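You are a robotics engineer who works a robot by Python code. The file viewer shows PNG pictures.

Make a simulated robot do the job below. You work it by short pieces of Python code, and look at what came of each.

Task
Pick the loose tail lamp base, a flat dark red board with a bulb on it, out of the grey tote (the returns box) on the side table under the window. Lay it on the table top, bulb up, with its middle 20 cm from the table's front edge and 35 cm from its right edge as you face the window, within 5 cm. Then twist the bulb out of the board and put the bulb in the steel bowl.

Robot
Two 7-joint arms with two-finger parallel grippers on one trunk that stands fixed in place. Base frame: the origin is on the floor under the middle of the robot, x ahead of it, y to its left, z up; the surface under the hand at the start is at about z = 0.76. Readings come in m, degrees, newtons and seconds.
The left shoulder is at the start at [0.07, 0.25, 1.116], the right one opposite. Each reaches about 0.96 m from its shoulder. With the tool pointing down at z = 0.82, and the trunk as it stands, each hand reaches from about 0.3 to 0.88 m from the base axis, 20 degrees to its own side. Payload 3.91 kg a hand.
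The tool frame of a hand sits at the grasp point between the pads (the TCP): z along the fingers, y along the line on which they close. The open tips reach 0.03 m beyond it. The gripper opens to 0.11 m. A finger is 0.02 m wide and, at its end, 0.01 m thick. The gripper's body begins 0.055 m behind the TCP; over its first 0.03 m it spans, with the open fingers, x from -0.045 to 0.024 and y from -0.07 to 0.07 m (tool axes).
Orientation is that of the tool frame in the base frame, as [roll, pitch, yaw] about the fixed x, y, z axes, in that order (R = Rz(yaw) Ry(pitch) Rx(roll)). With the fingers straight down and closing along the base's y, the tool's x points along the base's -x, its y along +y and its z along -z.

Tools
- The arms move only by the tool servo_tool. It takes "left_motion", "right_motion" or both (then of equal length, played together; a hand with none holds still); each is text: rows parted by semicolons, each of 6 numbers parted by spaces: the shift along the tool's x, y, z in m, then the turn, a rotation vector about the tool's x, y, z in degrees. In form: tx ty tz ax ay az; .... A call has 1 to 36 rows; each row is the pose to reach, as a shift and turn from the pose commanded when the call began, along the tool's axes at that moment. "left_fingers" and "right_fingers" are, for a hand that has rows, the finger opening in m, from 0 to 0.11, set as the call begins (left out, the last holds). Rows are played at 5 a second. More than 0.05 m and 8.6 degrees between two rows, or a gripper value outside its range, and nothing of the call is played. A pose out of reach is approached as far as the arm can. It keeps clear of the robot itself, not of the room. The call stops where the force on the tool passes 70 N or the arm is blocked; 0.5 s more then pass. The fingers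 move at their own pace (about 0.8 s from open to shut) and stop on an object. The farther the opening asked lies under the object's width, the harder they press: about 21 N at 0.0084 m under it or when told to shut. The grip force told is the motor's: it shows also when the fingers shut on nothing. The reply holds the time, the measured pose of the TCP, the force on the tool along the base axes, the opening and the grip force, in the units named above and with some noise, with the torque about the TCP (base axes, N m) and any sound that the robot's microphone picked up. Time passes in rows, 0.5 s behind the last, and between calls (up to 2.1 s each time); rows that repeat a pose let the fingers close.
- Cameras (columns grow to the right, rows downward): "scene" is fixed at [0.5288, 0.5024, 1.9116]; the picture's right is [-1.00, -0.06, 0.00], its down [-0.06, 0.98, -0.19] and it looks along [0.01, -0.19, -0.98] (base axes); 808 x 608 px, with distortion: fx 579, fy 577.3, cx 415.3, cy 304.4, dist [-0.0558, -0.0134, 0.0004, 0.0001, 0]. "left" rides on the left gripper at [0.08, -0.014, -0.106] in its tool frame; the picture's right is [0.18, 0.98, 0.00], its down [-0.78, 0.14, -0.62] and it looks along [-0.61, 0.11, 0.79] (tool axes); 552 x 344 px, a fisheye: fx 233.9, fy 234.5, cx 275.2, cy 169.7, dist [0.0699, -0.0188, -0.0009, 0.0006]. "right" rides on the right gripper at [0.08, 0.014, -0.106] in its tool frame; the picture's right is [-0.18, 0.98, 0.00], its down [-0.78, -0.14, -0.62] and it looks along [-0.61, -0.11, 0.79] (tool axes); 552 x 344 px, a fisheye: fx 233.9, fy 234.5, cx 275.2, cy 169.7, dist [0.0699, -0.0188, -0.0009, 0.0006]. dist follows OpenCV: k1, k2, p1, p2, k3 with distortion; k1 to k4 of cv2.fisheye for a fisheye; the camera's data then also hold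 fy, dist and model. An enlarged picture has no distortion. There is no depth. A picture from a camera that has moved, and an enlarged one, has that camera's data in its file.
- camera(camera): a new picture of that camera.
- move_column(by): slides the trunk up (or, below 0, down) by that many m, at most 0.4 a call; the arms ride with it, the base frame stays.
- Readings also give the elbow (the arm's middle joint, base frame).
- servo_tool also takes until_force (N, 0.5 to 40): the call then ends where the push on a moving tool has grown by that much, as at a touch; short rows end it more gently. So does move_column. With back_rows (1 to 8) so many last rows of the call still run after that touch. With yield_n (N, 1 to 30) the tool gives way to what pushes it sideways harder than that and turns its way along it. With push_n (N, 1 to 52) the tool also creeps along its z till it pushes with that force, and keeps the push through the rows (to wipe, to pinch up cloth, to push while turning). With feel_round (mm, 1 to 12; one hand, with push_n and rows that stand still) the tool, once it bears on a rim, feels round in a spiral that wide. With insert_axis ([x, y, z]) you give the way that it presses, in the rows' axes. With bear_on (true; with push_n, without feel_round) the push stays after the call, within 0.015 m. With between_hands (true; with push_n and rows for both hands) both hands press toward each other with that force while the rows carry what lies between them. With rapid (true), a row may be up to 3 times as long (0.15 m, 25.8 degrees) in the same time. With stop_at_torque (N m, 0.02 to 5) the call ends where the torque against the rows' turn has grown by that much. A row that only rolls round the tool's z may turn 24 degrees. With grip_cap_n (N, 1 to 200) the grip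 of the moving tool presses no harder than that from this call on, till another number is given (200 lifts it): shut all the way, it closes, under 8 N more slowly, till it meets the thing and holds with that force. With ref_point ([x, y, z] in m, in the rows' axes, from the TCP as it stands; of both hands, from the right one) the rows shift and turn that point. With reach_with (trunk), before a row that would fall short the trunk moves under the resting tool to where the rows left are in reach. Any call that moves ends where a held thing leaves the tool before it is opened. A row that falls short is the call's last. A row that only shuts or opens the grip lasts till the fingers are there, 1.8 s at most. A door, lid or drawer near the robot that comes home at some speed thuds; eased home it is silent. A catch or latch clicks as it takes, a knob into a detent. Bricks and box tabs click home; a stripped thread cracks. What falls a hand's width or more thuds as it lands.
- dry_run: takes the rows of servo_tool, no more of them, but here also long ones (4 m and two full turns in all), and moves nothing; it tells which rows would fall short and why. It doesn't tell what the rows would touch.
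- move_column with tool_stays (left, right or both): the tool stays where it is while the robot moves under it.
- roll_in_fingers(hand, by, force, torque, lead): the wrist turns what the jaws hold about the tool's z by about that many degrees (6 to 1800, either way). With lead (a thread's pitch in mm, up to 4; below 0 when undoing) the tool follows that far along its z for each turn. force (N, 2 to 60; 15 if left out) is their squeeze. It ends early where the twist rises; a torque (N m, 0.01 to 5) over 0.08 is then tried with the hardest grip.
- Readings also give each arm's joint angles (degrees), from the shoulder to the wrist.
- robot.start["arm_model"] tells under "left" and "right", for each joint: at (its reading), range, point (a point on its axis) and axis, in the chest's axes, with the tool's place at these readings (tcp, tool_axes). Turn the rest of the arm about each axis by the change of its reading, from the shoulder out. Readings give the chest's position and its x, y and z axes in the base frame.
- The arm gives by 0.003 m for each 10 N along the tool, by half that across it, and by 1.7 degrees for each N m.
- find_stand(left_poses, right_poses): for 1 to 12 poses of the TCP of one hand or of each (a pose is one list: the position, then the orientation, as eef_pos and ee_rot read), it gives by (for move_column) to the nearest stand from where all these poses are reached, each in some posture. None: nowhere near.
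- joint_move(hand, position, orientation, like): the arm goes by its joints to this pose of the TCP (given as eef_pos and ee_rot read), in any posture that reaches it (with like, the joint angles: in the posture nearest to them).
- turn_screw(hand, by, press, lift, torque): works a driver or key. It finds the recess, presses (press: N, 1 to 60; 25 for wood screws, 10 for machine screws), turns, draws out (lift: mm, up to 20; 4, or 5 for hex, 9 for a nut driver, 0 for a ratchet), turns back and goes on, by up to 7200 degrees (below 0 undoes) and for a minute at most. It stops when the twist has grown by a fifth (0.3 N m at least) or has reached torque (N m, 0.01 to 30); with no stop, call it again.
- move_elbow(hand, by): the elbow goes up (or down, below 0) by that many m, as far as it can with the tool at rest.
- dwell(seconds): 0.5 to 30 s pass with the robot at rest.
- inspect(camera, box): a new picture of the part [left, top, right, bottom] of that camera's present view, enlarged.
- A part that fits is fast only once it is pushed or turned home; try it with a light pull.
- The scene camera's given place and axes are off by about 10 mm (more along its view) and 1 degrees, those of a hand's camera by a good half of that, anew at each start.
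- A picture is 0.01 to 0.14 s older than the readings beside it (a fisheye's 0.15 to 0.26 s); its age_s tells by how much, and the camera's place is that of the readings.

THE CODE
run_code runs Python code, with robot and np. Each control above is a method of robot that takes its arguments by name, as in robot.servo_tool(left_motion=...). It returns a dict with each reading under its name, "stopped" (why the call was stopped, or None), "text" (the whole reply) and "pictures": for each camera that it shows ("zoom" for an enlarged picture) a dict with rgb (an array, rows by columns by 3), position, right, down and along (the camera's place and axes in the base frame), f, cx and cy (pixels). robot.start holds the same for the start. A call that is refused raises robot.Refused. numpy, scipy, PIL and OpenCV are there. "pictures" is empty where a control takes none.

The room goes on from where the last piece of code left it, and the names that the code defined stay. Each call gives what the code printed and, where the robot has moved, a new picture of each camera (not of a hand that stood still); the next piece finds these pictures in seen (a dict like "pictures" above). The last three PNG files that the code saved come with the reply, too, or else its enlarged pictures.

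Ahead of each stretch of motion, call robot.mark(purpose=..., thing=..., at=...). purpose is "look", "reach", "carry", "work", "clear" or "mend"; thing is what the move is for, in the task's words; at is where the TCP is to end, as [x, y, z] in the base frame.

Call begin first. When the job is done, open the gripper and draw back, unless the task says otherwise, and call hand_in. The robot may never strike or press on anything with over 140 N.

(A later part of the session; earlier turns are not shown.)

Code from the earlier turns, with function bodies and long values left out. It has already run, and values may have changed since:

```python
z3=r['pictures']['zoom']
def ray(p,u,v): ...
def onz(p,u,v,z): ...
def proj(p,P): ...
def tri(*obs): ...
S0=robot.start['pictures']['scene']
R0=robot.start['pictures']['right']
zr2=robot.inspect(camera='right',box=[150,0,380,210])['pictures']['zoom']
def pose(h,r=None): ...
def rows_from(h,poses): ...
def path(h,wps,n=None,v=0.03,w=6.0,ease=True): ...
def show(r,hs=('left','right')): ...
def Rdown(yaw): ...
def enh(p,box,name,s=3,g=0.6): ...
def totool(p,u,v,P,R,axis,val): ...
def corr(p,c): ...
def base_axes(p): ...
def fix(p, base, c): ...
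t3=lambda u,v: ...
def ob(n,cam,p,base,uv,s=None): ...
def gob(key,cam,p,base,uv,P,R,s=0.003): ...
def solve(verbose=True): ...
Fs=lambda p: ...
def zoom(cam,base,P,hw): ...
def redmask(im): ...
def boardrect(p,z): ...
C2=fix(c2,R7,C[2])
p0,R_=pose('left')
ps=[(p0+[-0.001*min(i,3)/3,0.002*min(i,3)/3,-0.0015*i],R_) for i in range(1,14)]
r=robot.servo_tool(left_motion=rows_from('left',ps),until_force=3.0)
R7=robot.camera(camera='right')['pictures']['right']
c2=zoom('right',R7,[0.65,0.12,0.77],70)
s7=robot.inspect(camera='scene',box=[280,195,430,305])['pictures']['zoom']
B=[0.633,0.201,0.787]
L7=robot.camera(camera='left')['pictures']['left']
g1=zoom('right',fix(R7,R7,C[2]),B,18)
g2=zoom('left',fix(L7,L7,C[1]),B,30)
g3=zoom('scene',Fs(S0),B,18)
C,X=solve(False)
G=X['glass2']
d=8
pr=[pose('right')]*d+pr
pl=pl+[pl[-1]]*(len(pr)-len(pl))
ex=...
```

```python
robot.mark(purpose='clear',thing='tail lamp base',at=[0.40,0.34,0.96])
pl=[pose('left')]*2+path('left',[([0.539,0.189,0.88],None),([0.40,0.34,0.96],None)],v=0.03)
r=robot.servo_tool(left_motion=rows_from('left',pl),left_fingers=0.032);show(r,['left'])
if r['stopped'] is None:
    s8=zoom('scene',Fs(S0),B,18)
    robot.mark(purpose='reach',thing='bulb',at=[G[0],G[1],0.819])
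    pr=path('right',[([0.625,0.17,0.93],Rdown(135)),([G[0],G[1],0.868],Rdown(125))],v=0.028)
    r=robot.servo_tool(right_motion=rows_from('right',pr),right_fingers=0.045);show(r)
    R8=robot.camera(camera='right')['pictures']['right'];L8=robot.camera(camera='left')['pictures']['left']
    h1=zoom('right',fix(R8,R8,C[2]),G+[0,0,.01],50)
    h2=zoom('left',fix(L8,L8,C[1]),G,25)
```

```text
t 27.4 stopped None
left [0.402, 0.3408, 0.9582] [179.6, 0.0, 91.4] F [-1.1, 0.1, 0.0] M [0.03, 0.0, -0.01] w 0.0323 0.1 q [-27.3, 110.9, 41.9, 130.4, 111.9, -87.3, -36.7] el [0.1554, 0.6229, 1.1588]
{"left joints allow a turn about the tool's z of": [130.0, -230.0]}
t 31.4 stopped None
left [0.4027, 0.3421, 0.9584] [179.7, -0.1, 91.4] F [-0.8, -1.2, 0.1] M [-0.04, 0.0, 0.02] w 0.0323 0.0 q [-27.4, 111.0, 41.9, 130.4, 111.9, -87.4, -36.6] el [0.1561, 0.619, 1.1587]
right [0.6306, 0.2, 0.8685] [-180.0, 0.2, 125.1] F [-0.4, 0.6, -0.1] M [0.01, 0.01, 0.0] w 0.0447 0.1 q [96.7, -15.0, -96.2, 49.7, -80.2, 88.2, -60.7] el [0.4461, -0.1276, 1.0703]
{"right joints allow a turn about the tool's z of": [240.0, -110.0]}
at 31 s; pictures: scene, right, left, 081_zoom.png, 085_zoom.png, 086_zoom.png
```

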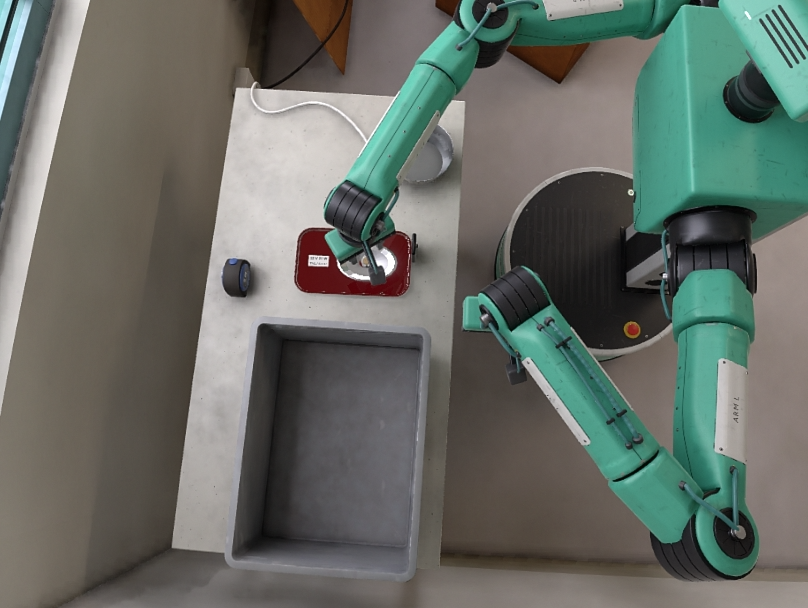

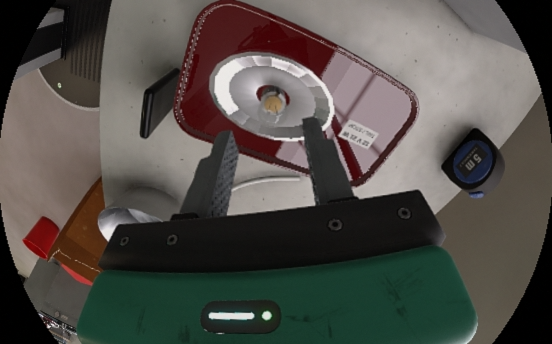

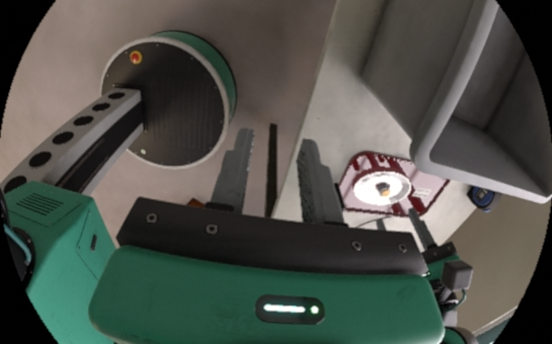

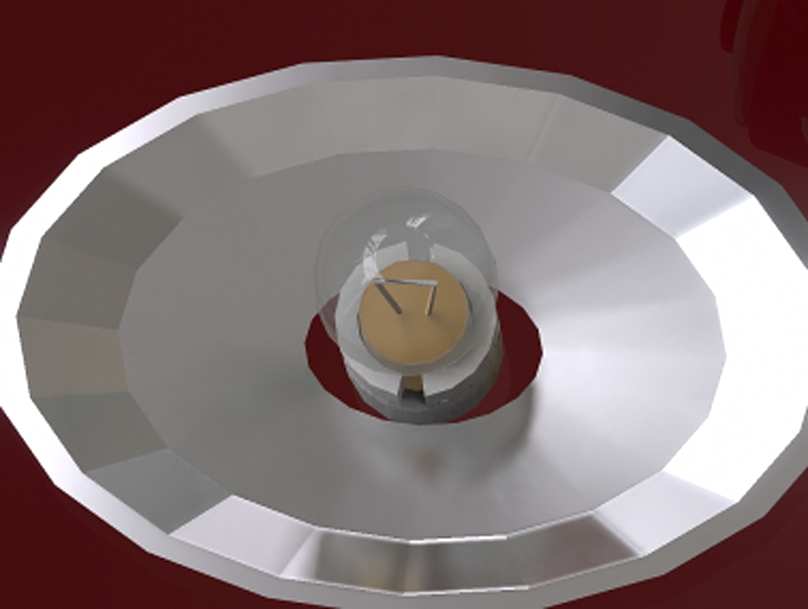

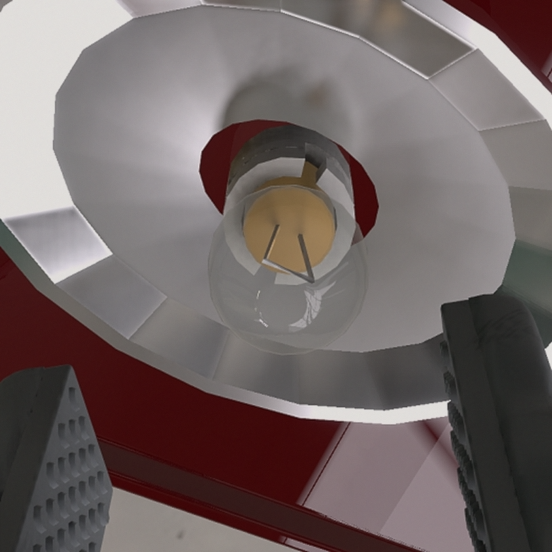

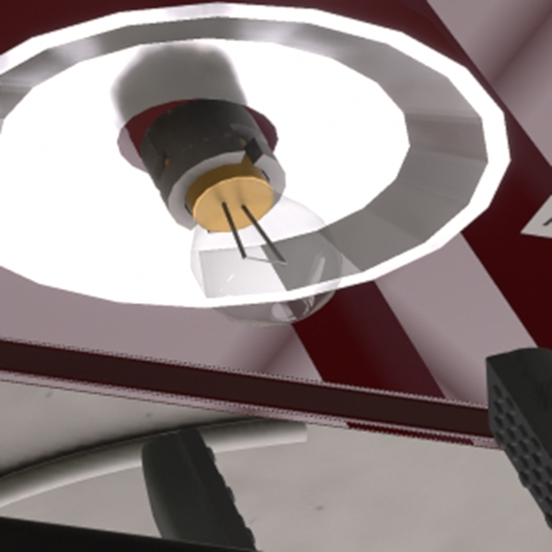

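```python
ob('cap2',2,h1,R8,(289.5,232));ob('filA',2,h1,R8,(263.5,261));ob('filB',2,h1,R8,(313,281));ob('glass2',2,h1,R8,(288,270),.004)
ob('cap2',1,h2,L8,(233,205));ob('filA',1,h2,L8,(244,257));ob('filB',1,h2,L8,(284,263));ob('glass2',1,h2,L8,(266,261),.004);ob('cab',1,h2,L8,(307,432))
p8,R8_=pose('right')
gob(('p',0.0092,-0.0224,0.0298),2,h1,R8,(71,366),p8,R8_);gob(('p',0.0092,0.0224,0.0298),2,h1,R8,(441,304),p8,R8_);gob(('p',-0.0092,-0.0224,0.0298),2,h1,R8,(111,484),p8,R8_)
C,X=solve()
G=(X['cap2']+X['glass2']+X['filA']+X['filB'])/4;G[2]=X['glass2'][2];print(G)
H1=fix(h1,R8,C[2]);print(onz(H1,288,271,G[2]),onz(H1,289.5,232,X['cap2'][2]))
```

```text
cost 44.967727080106016 330
[[ 0.0034  0.0032  0.0233  0.007   0.0073 -0.0107]
 [-0.0006 -0.0019 -0.0059  0.0031  0.0007 -0.0149]
 [ 0.004   0.001   0.0057 -0.006  -0.0009 -0.0052]] [ 0.0094  0.0554  0.0314  0.0228  0.0459  0.0252 -0.0616]
BR [ 0.9549 -0.1781  0.7555] [0.9, 1.3, 1.3, 0.9]
FL [0.4507 0.7712 0.7552] [0.6, 2.0]
FR [ 0.4555 -0.1797  0.7556] [0.4, 0.5]
cab [0.7046 0.1202 0.7589] [1.0, 0.9, 0.8, 1.9, 0.7, 1.1, 1.4]
cap [0.6494 0.523  0.7857] [0.7, 0.2, 0.7]
cap2 [0.6334 0.1991 0.7822] [0.4, 0.4, 0.8, 0.6, 0.1]
filA [0.6293 0.1988 0.7972] [0.2, 0.6, 0.7, 0.4, 0.2]
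filB [0.6375 0.199  0.797 ] [0.2, 0.3, 0.5, 0.5, 0.1]
foot [0.6539 0.4305 0.7703] [0.3, 0.9, 0.3]
glass [0.6488 0.5227 0.8023] [0.4, 0.6, 0.6]
glass2 [0.6332 0.1993 0.7977] [0.5, 0.2, 0.3, 0.2, 0.1]
lab [0.6498 0.6223 0.7639] [0.3, 0.8, 0.7]
lab0 [0.6608 0.6021 0.7666] [0.0, 0.5, 0.4]
lab1 [0.638  0.6013 0.7676] [0.1, 0.2, 0.0]
lab2 [0.6377 0.6416 0.7672] [0.1, 0.3, 0.3]
lab3 [0.66   0.6419 0.7676] [0.6, 0.4, 0.5]
rf [0.6489 0.4624 0.7871] [1.2, 0.7, 1.4]
sp [ 0.4857 -0.1051  0.7556] [0.2, 0.1]
stud [0.6758 0.4234 0.8133] [0.8, 0.5, 0.8]
tabF [0.6957 0.4312 0.824 ] [0.5, 0.8, 0.7]
tabN [0.6559 0.4306 0.8288] [0.1, 0.6, 0.3]
tf1 [0.7846 0.367  0.7597] [0.3, 0.5]
tf2 [0.5154 0.3654 0.7595] [0.5, 0.7]
tf3 [0.5131 0.7354 0.7592] [0.5, 0.9]
[0.5, 0.5, 0.8, 0.6, 1.3, 3.8, 1.0, 1.3, 0.7, 0.5, 0.7, 0.5, 0.6, 1.0, 0.3, 1.1, 0.5, 1.7, 1.4, 0.5]
[0.6334 0.199  0.7977]
[0.6335 0.1991 0.7977] [0.6337 0.1988 0.7822]
at 31 s; pictures: none, as the robot has not moved
```

```python
robot.mark(purpose='reach',thing='bulb',at=[0.6334,0.199,0.818])
pr=path('right',[([0.6330,0.199,0.818],Rdown(125))],v=0.013)
r=robot.servo_tool(right_motion=rows_from('right',pr));show(r,['right'])
err=np.array([0.6334,0.199,0.818])-r['right_eef_pos'];print(err)
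if r['stopped'] is None and np.linalg.norm(err)<0.003:
    g=([0.6334,0.199,0.818],Rdown(125))
    r=robot.servo_tool(right_motion=rows_from('right',[g]*5),right_fingers=0.0,grip_cap_n=16);show(r,['right'])
def look(P=G):
    R_=robot.camera(camera='right')['pictures']['right'];L_=robot.camera(camera='left')['pictures']['left']
    return R_,L_,zoom('right',fix(R_,R_,C[2]),P,45),zoom('left',fix(L_,L_,C[1]),P,25)
R9,L9,h1,h2=look()
```

```text
t 32.9 stopped None
right [0.6327, 0.1982, 0.8187] [179.9, -0.2, 125.1] F [-0.9, -0.6, 0.8] M [0.03, 0.03, -0.02] w 0.0447 0.0 q [92.6, -14.8, -98.3, 50.0, -82.3, 84.4, -60.8] el [0.4515, -0.1285, 1.0413]
{"right joints allow a turn about the tool's z of": [230.0, -110.0]}
[ 0.0007  0.0008 -0.0007]
t 34.2 stopped None
right [0.6335, 0.199, 0.8188] [-179.8, -0.2, 125.1] F [-0.5, 1.1, 0.6] M [0.06, -0.08, 0.01] w 0.0231 14.2 q [92.5, -15.2, -98.3, 49.1, -82.1, 84.7, -61.2] el [0.4489, -0.1265, 1.0426]
{'left_mean force': [0.11, -0.22, 0.1], 'right_mean force': [0.29, 0.05, 0.63], "right joints allow a turn about the tool's z of": [230.0, -110.0]}
at 34 s; pictures: scene, right, 092_zoom.png, 093_zoom.png
```

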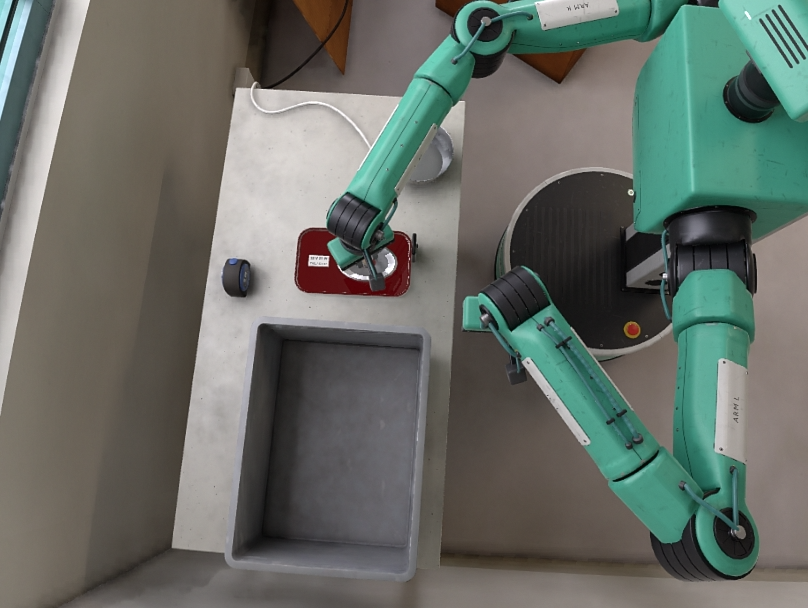

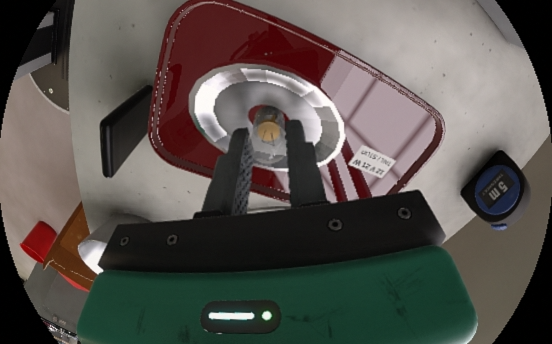

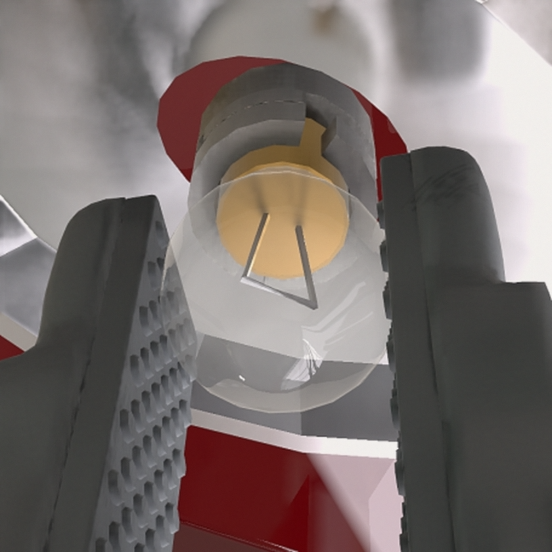

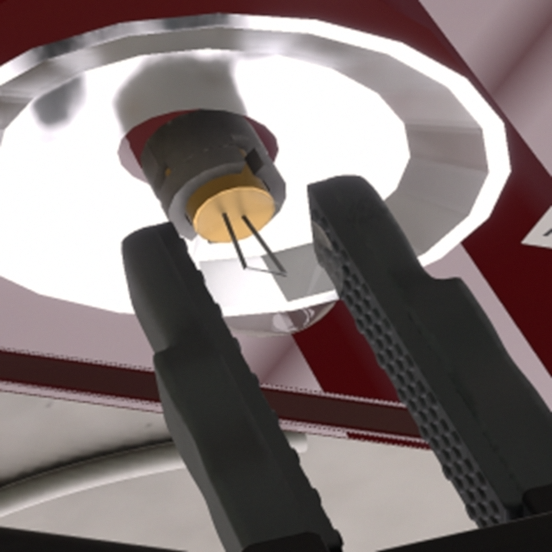

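```python
robot.mark(purpose='work',thing='bulb',at=[0.6334,0.199,0.817])
ang=[0,0,0,2,6,12,20,28,36,44,52,60,68,75,81,86,89,91]
r=robot.servo_tool(right_motion='; '.join('0 0 0 0 0 %g'%-a for a in ang),push_n=10,stop_at_torque=0.15);show(r,['right'])
R10,L10,h1,h2=look()
s9=robot.inspect(camera='scene',box=[280,195,430,305])['pictures']['zoom']
```

```text
t 38.2 stopped None
right [0.634, 0.1997, 0.8187] [179.6, 0.0, -144.0] F [-0.7, 2.5, 8.7] M [0.0, 0.07, -0.01] w 0.0231 14.2 q [91.3, -15.2, -96.0, 48.9, -84.7, 85.7, -152.1] el [0.4527, -0.1277, 1.0336]
{"right joints allow a turn about the tool's z of": [320.0, -20.0]}
at 38 s; pictures: scene, right, 098_zoom.png, 099_zoom.png, 100_zoom.png
```

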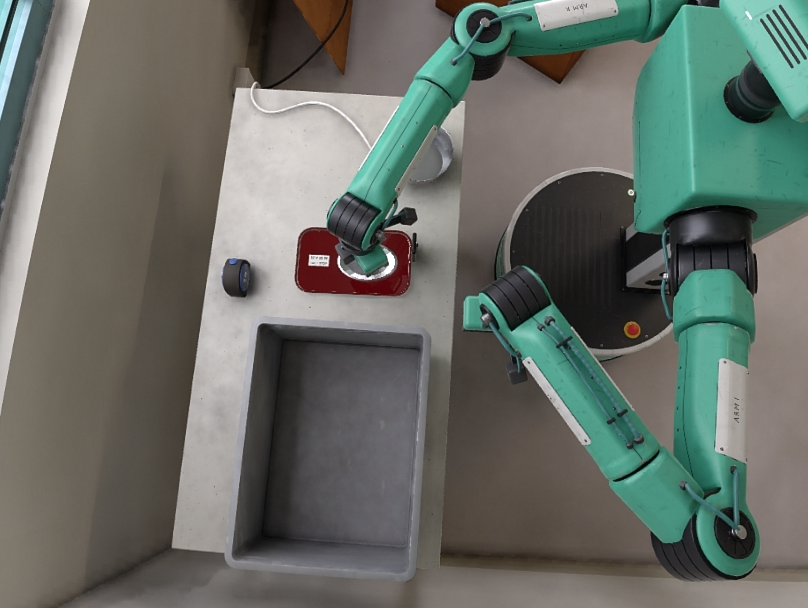

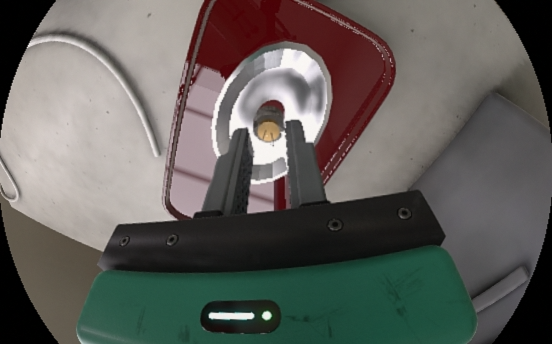

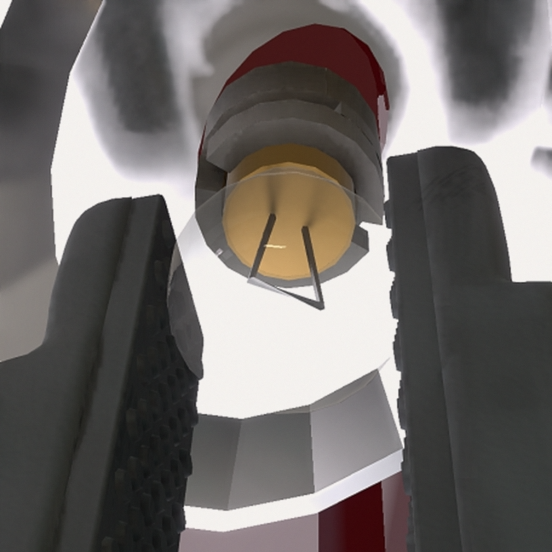

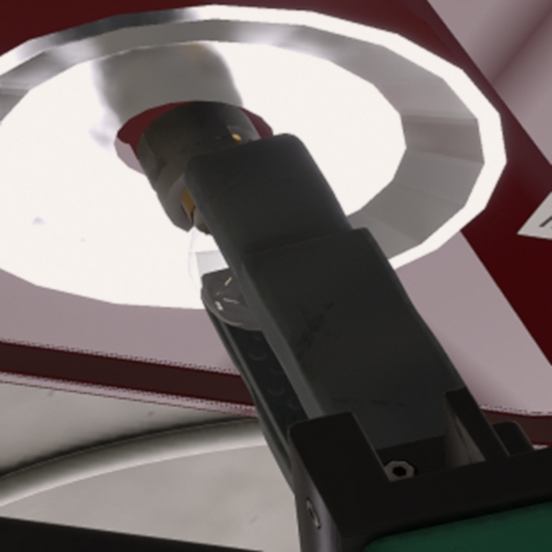

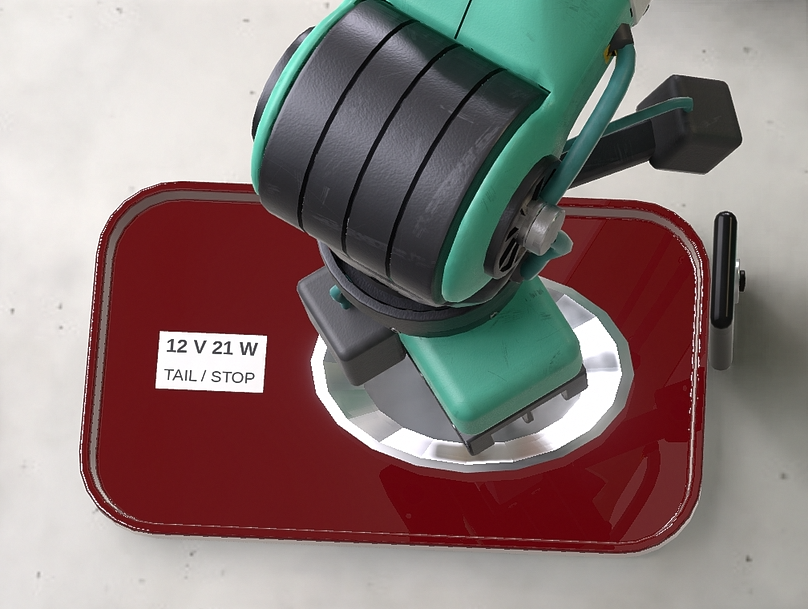

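```python
robot.mark(purpose='work',thing='bulb',at=[0.634,0.2,0.84])
p0,R_=pose('right')
ps=[(p0+[0,0.0004,dz],R_) for dz in (0.002,0.004,0.006,0.008,0.0105,0.0135,0.017,0.021,0.024)]
r=robot.servo_tool(right_motion=rows_from('right',ps));show(r,['right'])
R11,L11,h1,h2=look(G+[0,0,0.008])
s9=robot.inspect(camera='scene',box=[280,195,430,305])['pictures']['zoom']
```

```text
t 40.2 stopped None
right [0.6339, 0.1988, 0.8386] [179.7, -0.1, -144.0] F [-0.3, -0.1, -0.2] M [0.01, 0.02, 0.02] w 0.0231 14.1 q [93.0, -15.0, -95.1, 49.3, -83.9, 87.2, -152.0] el [0.45, -0.1279, 1.0453]
{"right joints allow a turn about the tool's z of": [330.0, -20.0]}
at 40 s; pictures: scene, right, 105_zoom.png, 106_zoom.png, 107_zoom.png
```

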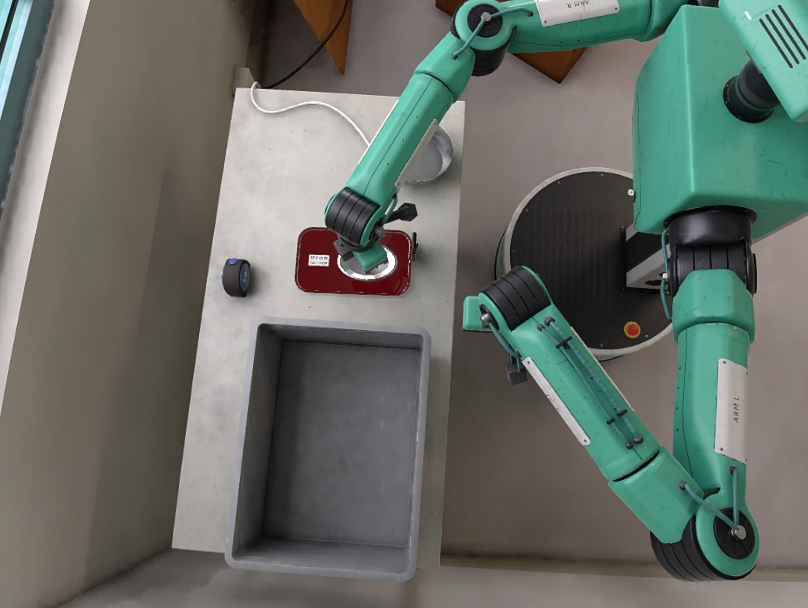

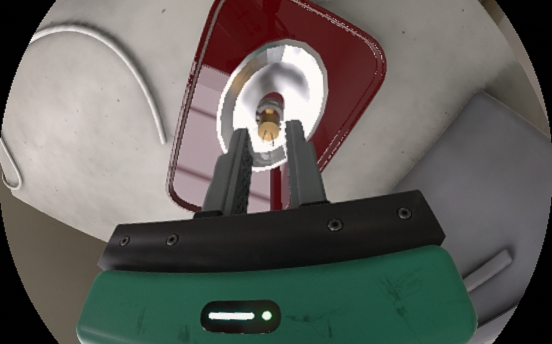

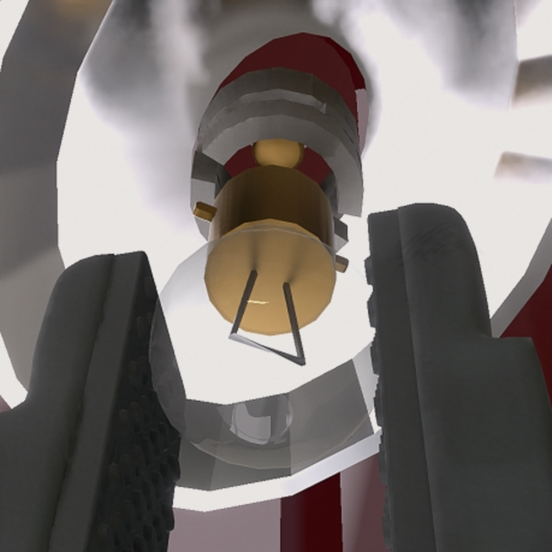

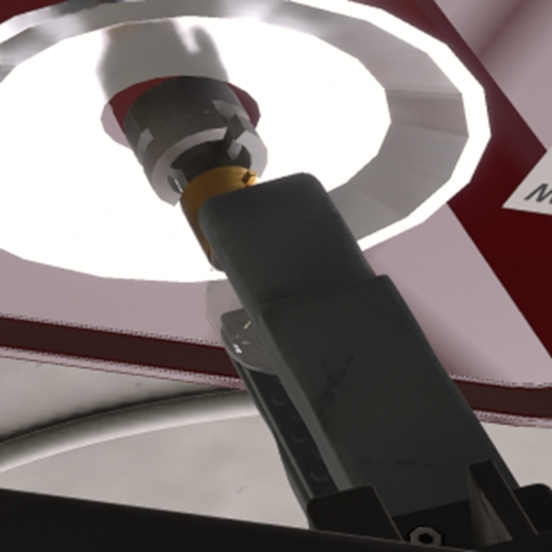

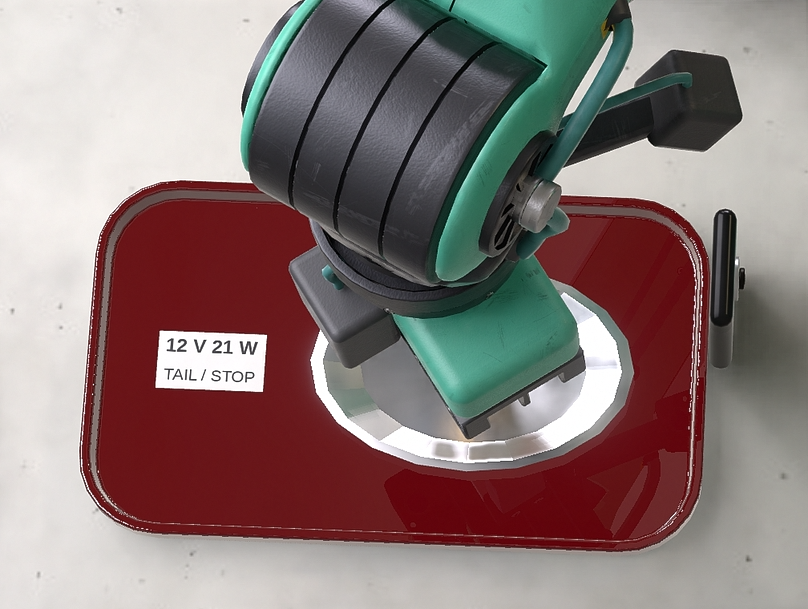

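```python
ZR=fix(zr2,R0,C[2]);Z3=Fs(z3)
def circ(P):
    P=np.array(P)[:,:2];s=np.linalg.lstsq(np.c_[2*P,np.ones(len(P))],(P**2).sum(1),rcond=None)[0];return s[:2],np.sqrt(s[2]+s[:2]@s[:2])
print('floor',circ([onz(ZR,*uv,0.759) for uv in [(194,163),(246,100),(305,170),(255,230)]]))
for z in (0.80,0.81,0.82,0.83):
    print(z,circ([onz(ZR,*uv,z) for uv in [(155,160),(235,66),(330,175),(250,268)]]),circ([onz(Z3,*uv,z) for uv in [(485,225),(556,157),(628,228),(556,292)]]))
bc=circ([onz(ZR,*uv,0.759) for uv in [(194,163),(246,100),(305,170),(255,230)]])[0]
ps=path('right',[([0.632,0.193,0.868],None),([0.595,0.10,0.905],Rdown(205)),([bc[0]+.004,bc[1]+.012,0.89],Rdown(192)),([bc[0],bc[1],0.86],Rdown(190)),([bc[0],bc[1],0.822],Rdown(190))],v=0.028)
for p,R in ps: print(p,round(np.linalg.norm(p[:2]-bc),3))
print(robot.dry_run(right_motion=rows_from('right',ps))['text'])
```

```text
floor (array([ 0.5438, -0.03  ]), np.float64(0.048211283966410855))
0.8 (array([ 0.5452, -0.0312]), np.float64(0.06917754490998185)) (array([ 0.5441, -0.0361]), np.float64(0.06870100689189212))
0.81 (array([ 0.5442, -0.0297]), np.float64(0.06746837176918724)) (array([ 0.5439, -0.0312]), np.float64(0.06806961308111296))
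0.82 (array([ 0.5431, -0.0283]), np.float64(0.06575919862839193)) (array([ 0.5438, -0.0262]), np.float64(0.06743821927033068))
0.83 (array([ 0.542 , -0.0268]), np.float64(0.0640500254876002)) (array([ 0.5436, -0.0213]), np.float64(0.06680682545955183))
[0.6338 0.1985 0.8432] 0.246
[0.6332 0.1965 0.8568] 0.243
[0.6311 0.1906 0.8718] 0.237
[0.6247 0.1738 0.8852] 0.219
[0.6147 0.1489 0.8961] 0.192
[0.6035 0.1211 0.903 ] 0.162
[0.5933 0.0957 0.905 ] 0.135
[0.5827 0.0695 0.9042] 0.107
[0.5713 0.0417 0.9022] 0.077
[0.5606 0.0152 0.8989] 0.048
[ 0.5519 -0.0068  0.8942] 0.025
[ 0.5465 -0.0218  0.886 ] 0.009
[ 0.5438 -0.03    0.8589] 0.0
[ 0.5438 -0.03    0.8388] 0.0
[ 0.5438 -0.03    0.8262] 0.0
[ 0.5438 -0.03    0.822 ] 0.0
every row is in reach
at 40 s; pictures: scene
```

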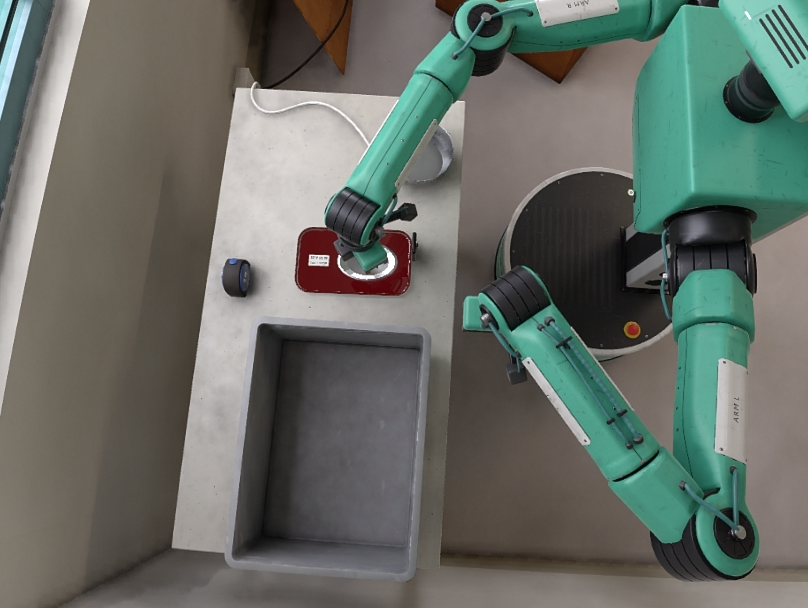

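```python
robot.mark(purpose='carry',thing='bulb',at=[bc[0],bc[1],0.811])
r=robot.servo_tool(right_motion=rows_from('right',ps));show(r,['right'])
if r['stopped'] is None:
    r=robot.servo_tool(right_motion='; '.join('0 0 %.4f 0 0 0'%(0.0016*i) for i in range(1,13)),until_force=2.5);show(r,['right'])
R12=robot.camera(camera='right')['pictures']['right']
h1=zoom('right',fix(R12,R12,C[2]),[bc[0],bc[1],0.775],60)
```

```text
t 43.7 stopped None
right [0.5431, -0.0302, 0.8236] [-179.7, -0.3, -170.1] F [0.7, -0.3, -0.2] M [0.0, -0.03, 0.02] w 0.0231 14.0 q [94.6, 22.6, -97.5, 101.3, -86.9, 83.9, -111.7] el [0.4468, -0.3859, 1.0548]
{"right joints allow a turn about the tool's z of": [280.0, -60.0]}
t 45.6 stopped stopped in row 7 (right hand): the force on the tool changed by as much as was asked; the commanded pose now lies on the row's line, as far along as the tool got
right [0.5431, -0.0287, 0.8143] [-179.7, -0.3, -170.1] F [0.3, -0.2, -0.6] M [0.01, 0.02, -0.03] w 0.0231 14.0 q [94.0, 22.6, -97.9, 101.3, -87.6, 83.4, -111.5] el [0.4457, -0.3848, 1.0517]
{"right joints allow a turn about the tool's z of": [280.0, -60.0], 'stopped in row 7 (right hand)': "the force on the tool changed by as much as was asked; the commanded pose now lies on the row's line, as far along as the tool got"}
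at 46 s; pictures: scene, right, 114_zoom.png
```

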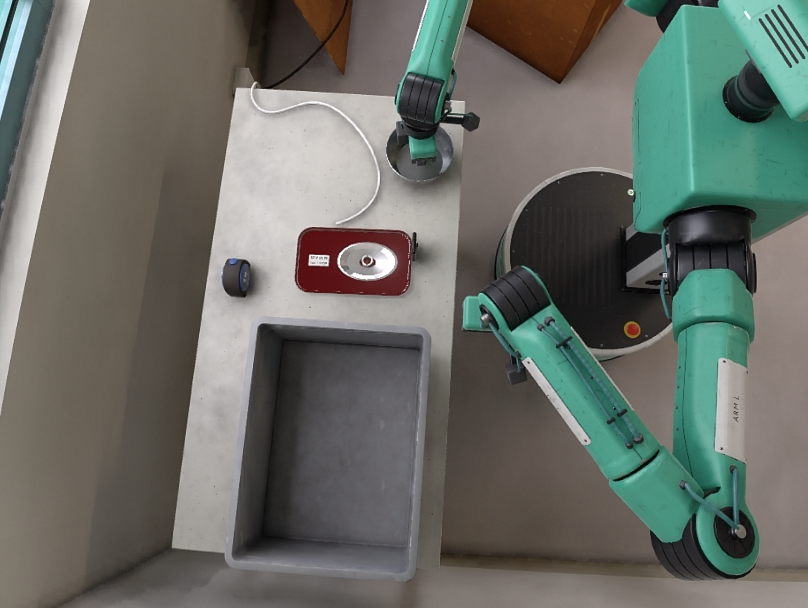

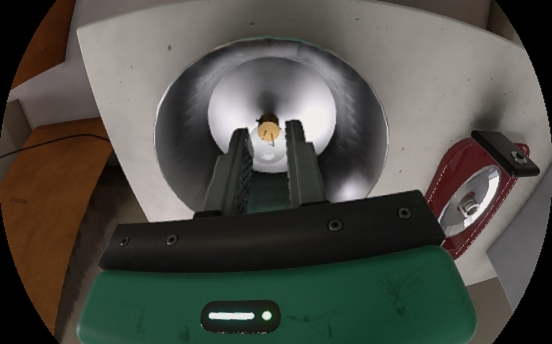

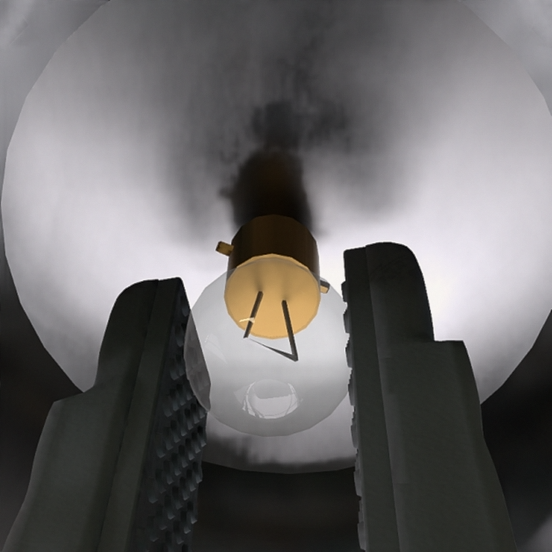

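```python
robot.mark(purpose='clear',thing='bulb',at=[0.50,-0.06,0.97])
ps=[pose('right')]*3+path('right',[([0.543,-0.029,0.88],None),([0.50,-0.06,0.97],None)],v=0.026)
r=robot.servo_tool(right_motion=rows_from('right',ps),right_fingers=0.06);show(r)
r=robot.dwell(seconds=1.5);show(r,[])
R13=robot.camera(camera='right')['pictures']['right']
h1=zoom('right',fix(R13,R13,C[2]),[bc[0],bc[1],0.775],55)
s10=robot.inspect(camera='scene',box=[200,70,490,320])['pictures']['zoom']
rc=boardrect(Fs(s10),0.773);c=np.array(rc[0])/1000;print(rc)
def dl(a,b,c):
    d=(b-a)[:2]/np.linalg.norm((b-a)[:2]);e=c-a[:2];return abs(d[0]*e[1]-d[1]*e[0])
print('from front',dl(X['FR'],X['FL'],c),'from right',dl(X['FR'],X['BR'],c))
```

```text
t 49.4 stopped None
left [0.4018, 0.3414, 0.9591] [179.7, -0.1, 91.4] F [0.0, 0.2, -0.1] M [0.01, 0.01, -0.03] w 0.0323 0.0 q [-27.2, 110.9, 41.9, 130.2, 112.1, -87.6, -36.8] el [0.1553, 0.6204, 1.1566]
right [0.4978, -0.0608, 0.969] [-179.5, 0.0, -170.2] F [-0.2, -0.6, 0.6] M [-0.04, -0.01, 0.02] w 0.0599 0.0 q [106.4, 28.2, -88.6, 108.4, -73.9, 94.4, -108.9] el [0.4179, -0.4227, 1.1304]
{"right joints allow a turn about the tool's z of": [310.0, -60.0]}
t 50.9 stopped None
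{'left_mean force': [-0.26, 0.06, -0.04], 'right_mean force': [-0.02, 0.11, -0.06]}
((660.61962890625, 199.4121856689453), (229.57620239257812, 135.8319549560547), 1.8848438262939453)
from front 0.20702625603310093 from right 0.37841592164109533
at 51 s; pictures: scene, right, 119_zoom.png, 120_zoom.png
```

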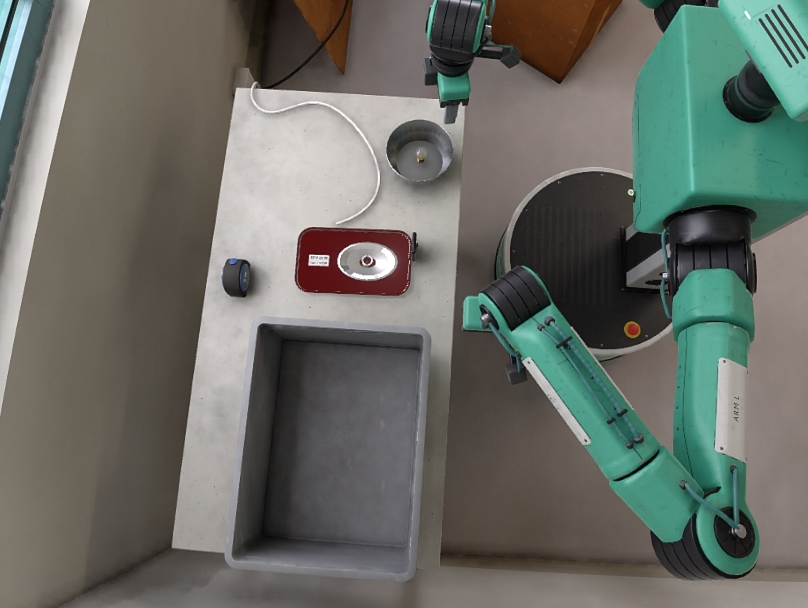

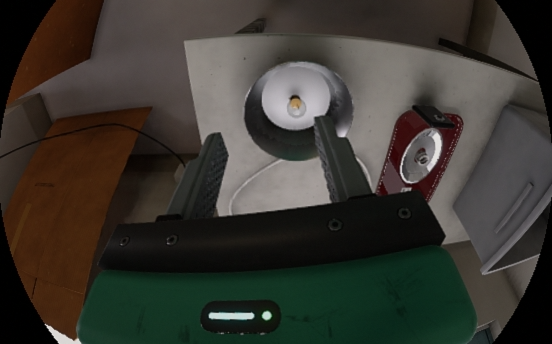

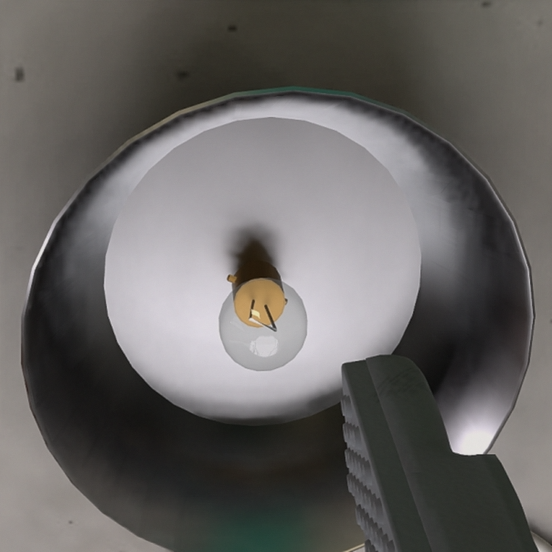

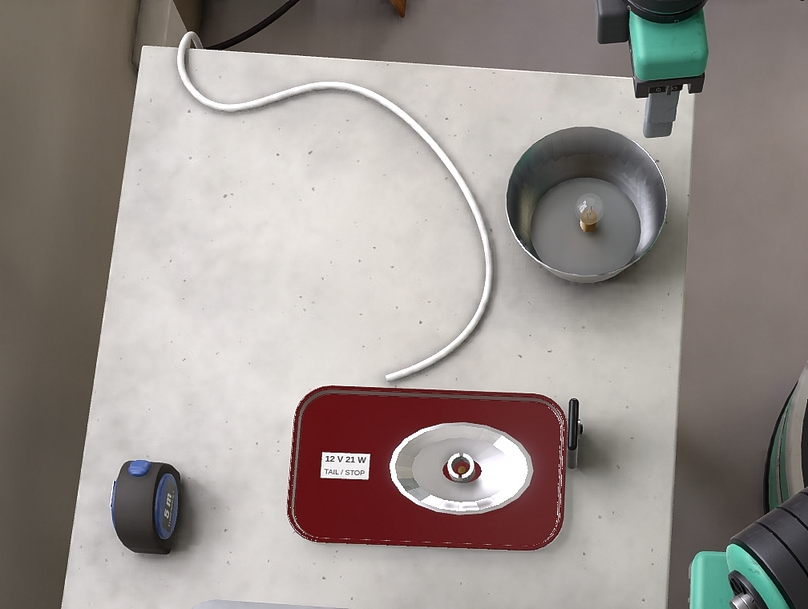

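Request:
hand_in()

```text
Handed in.
```

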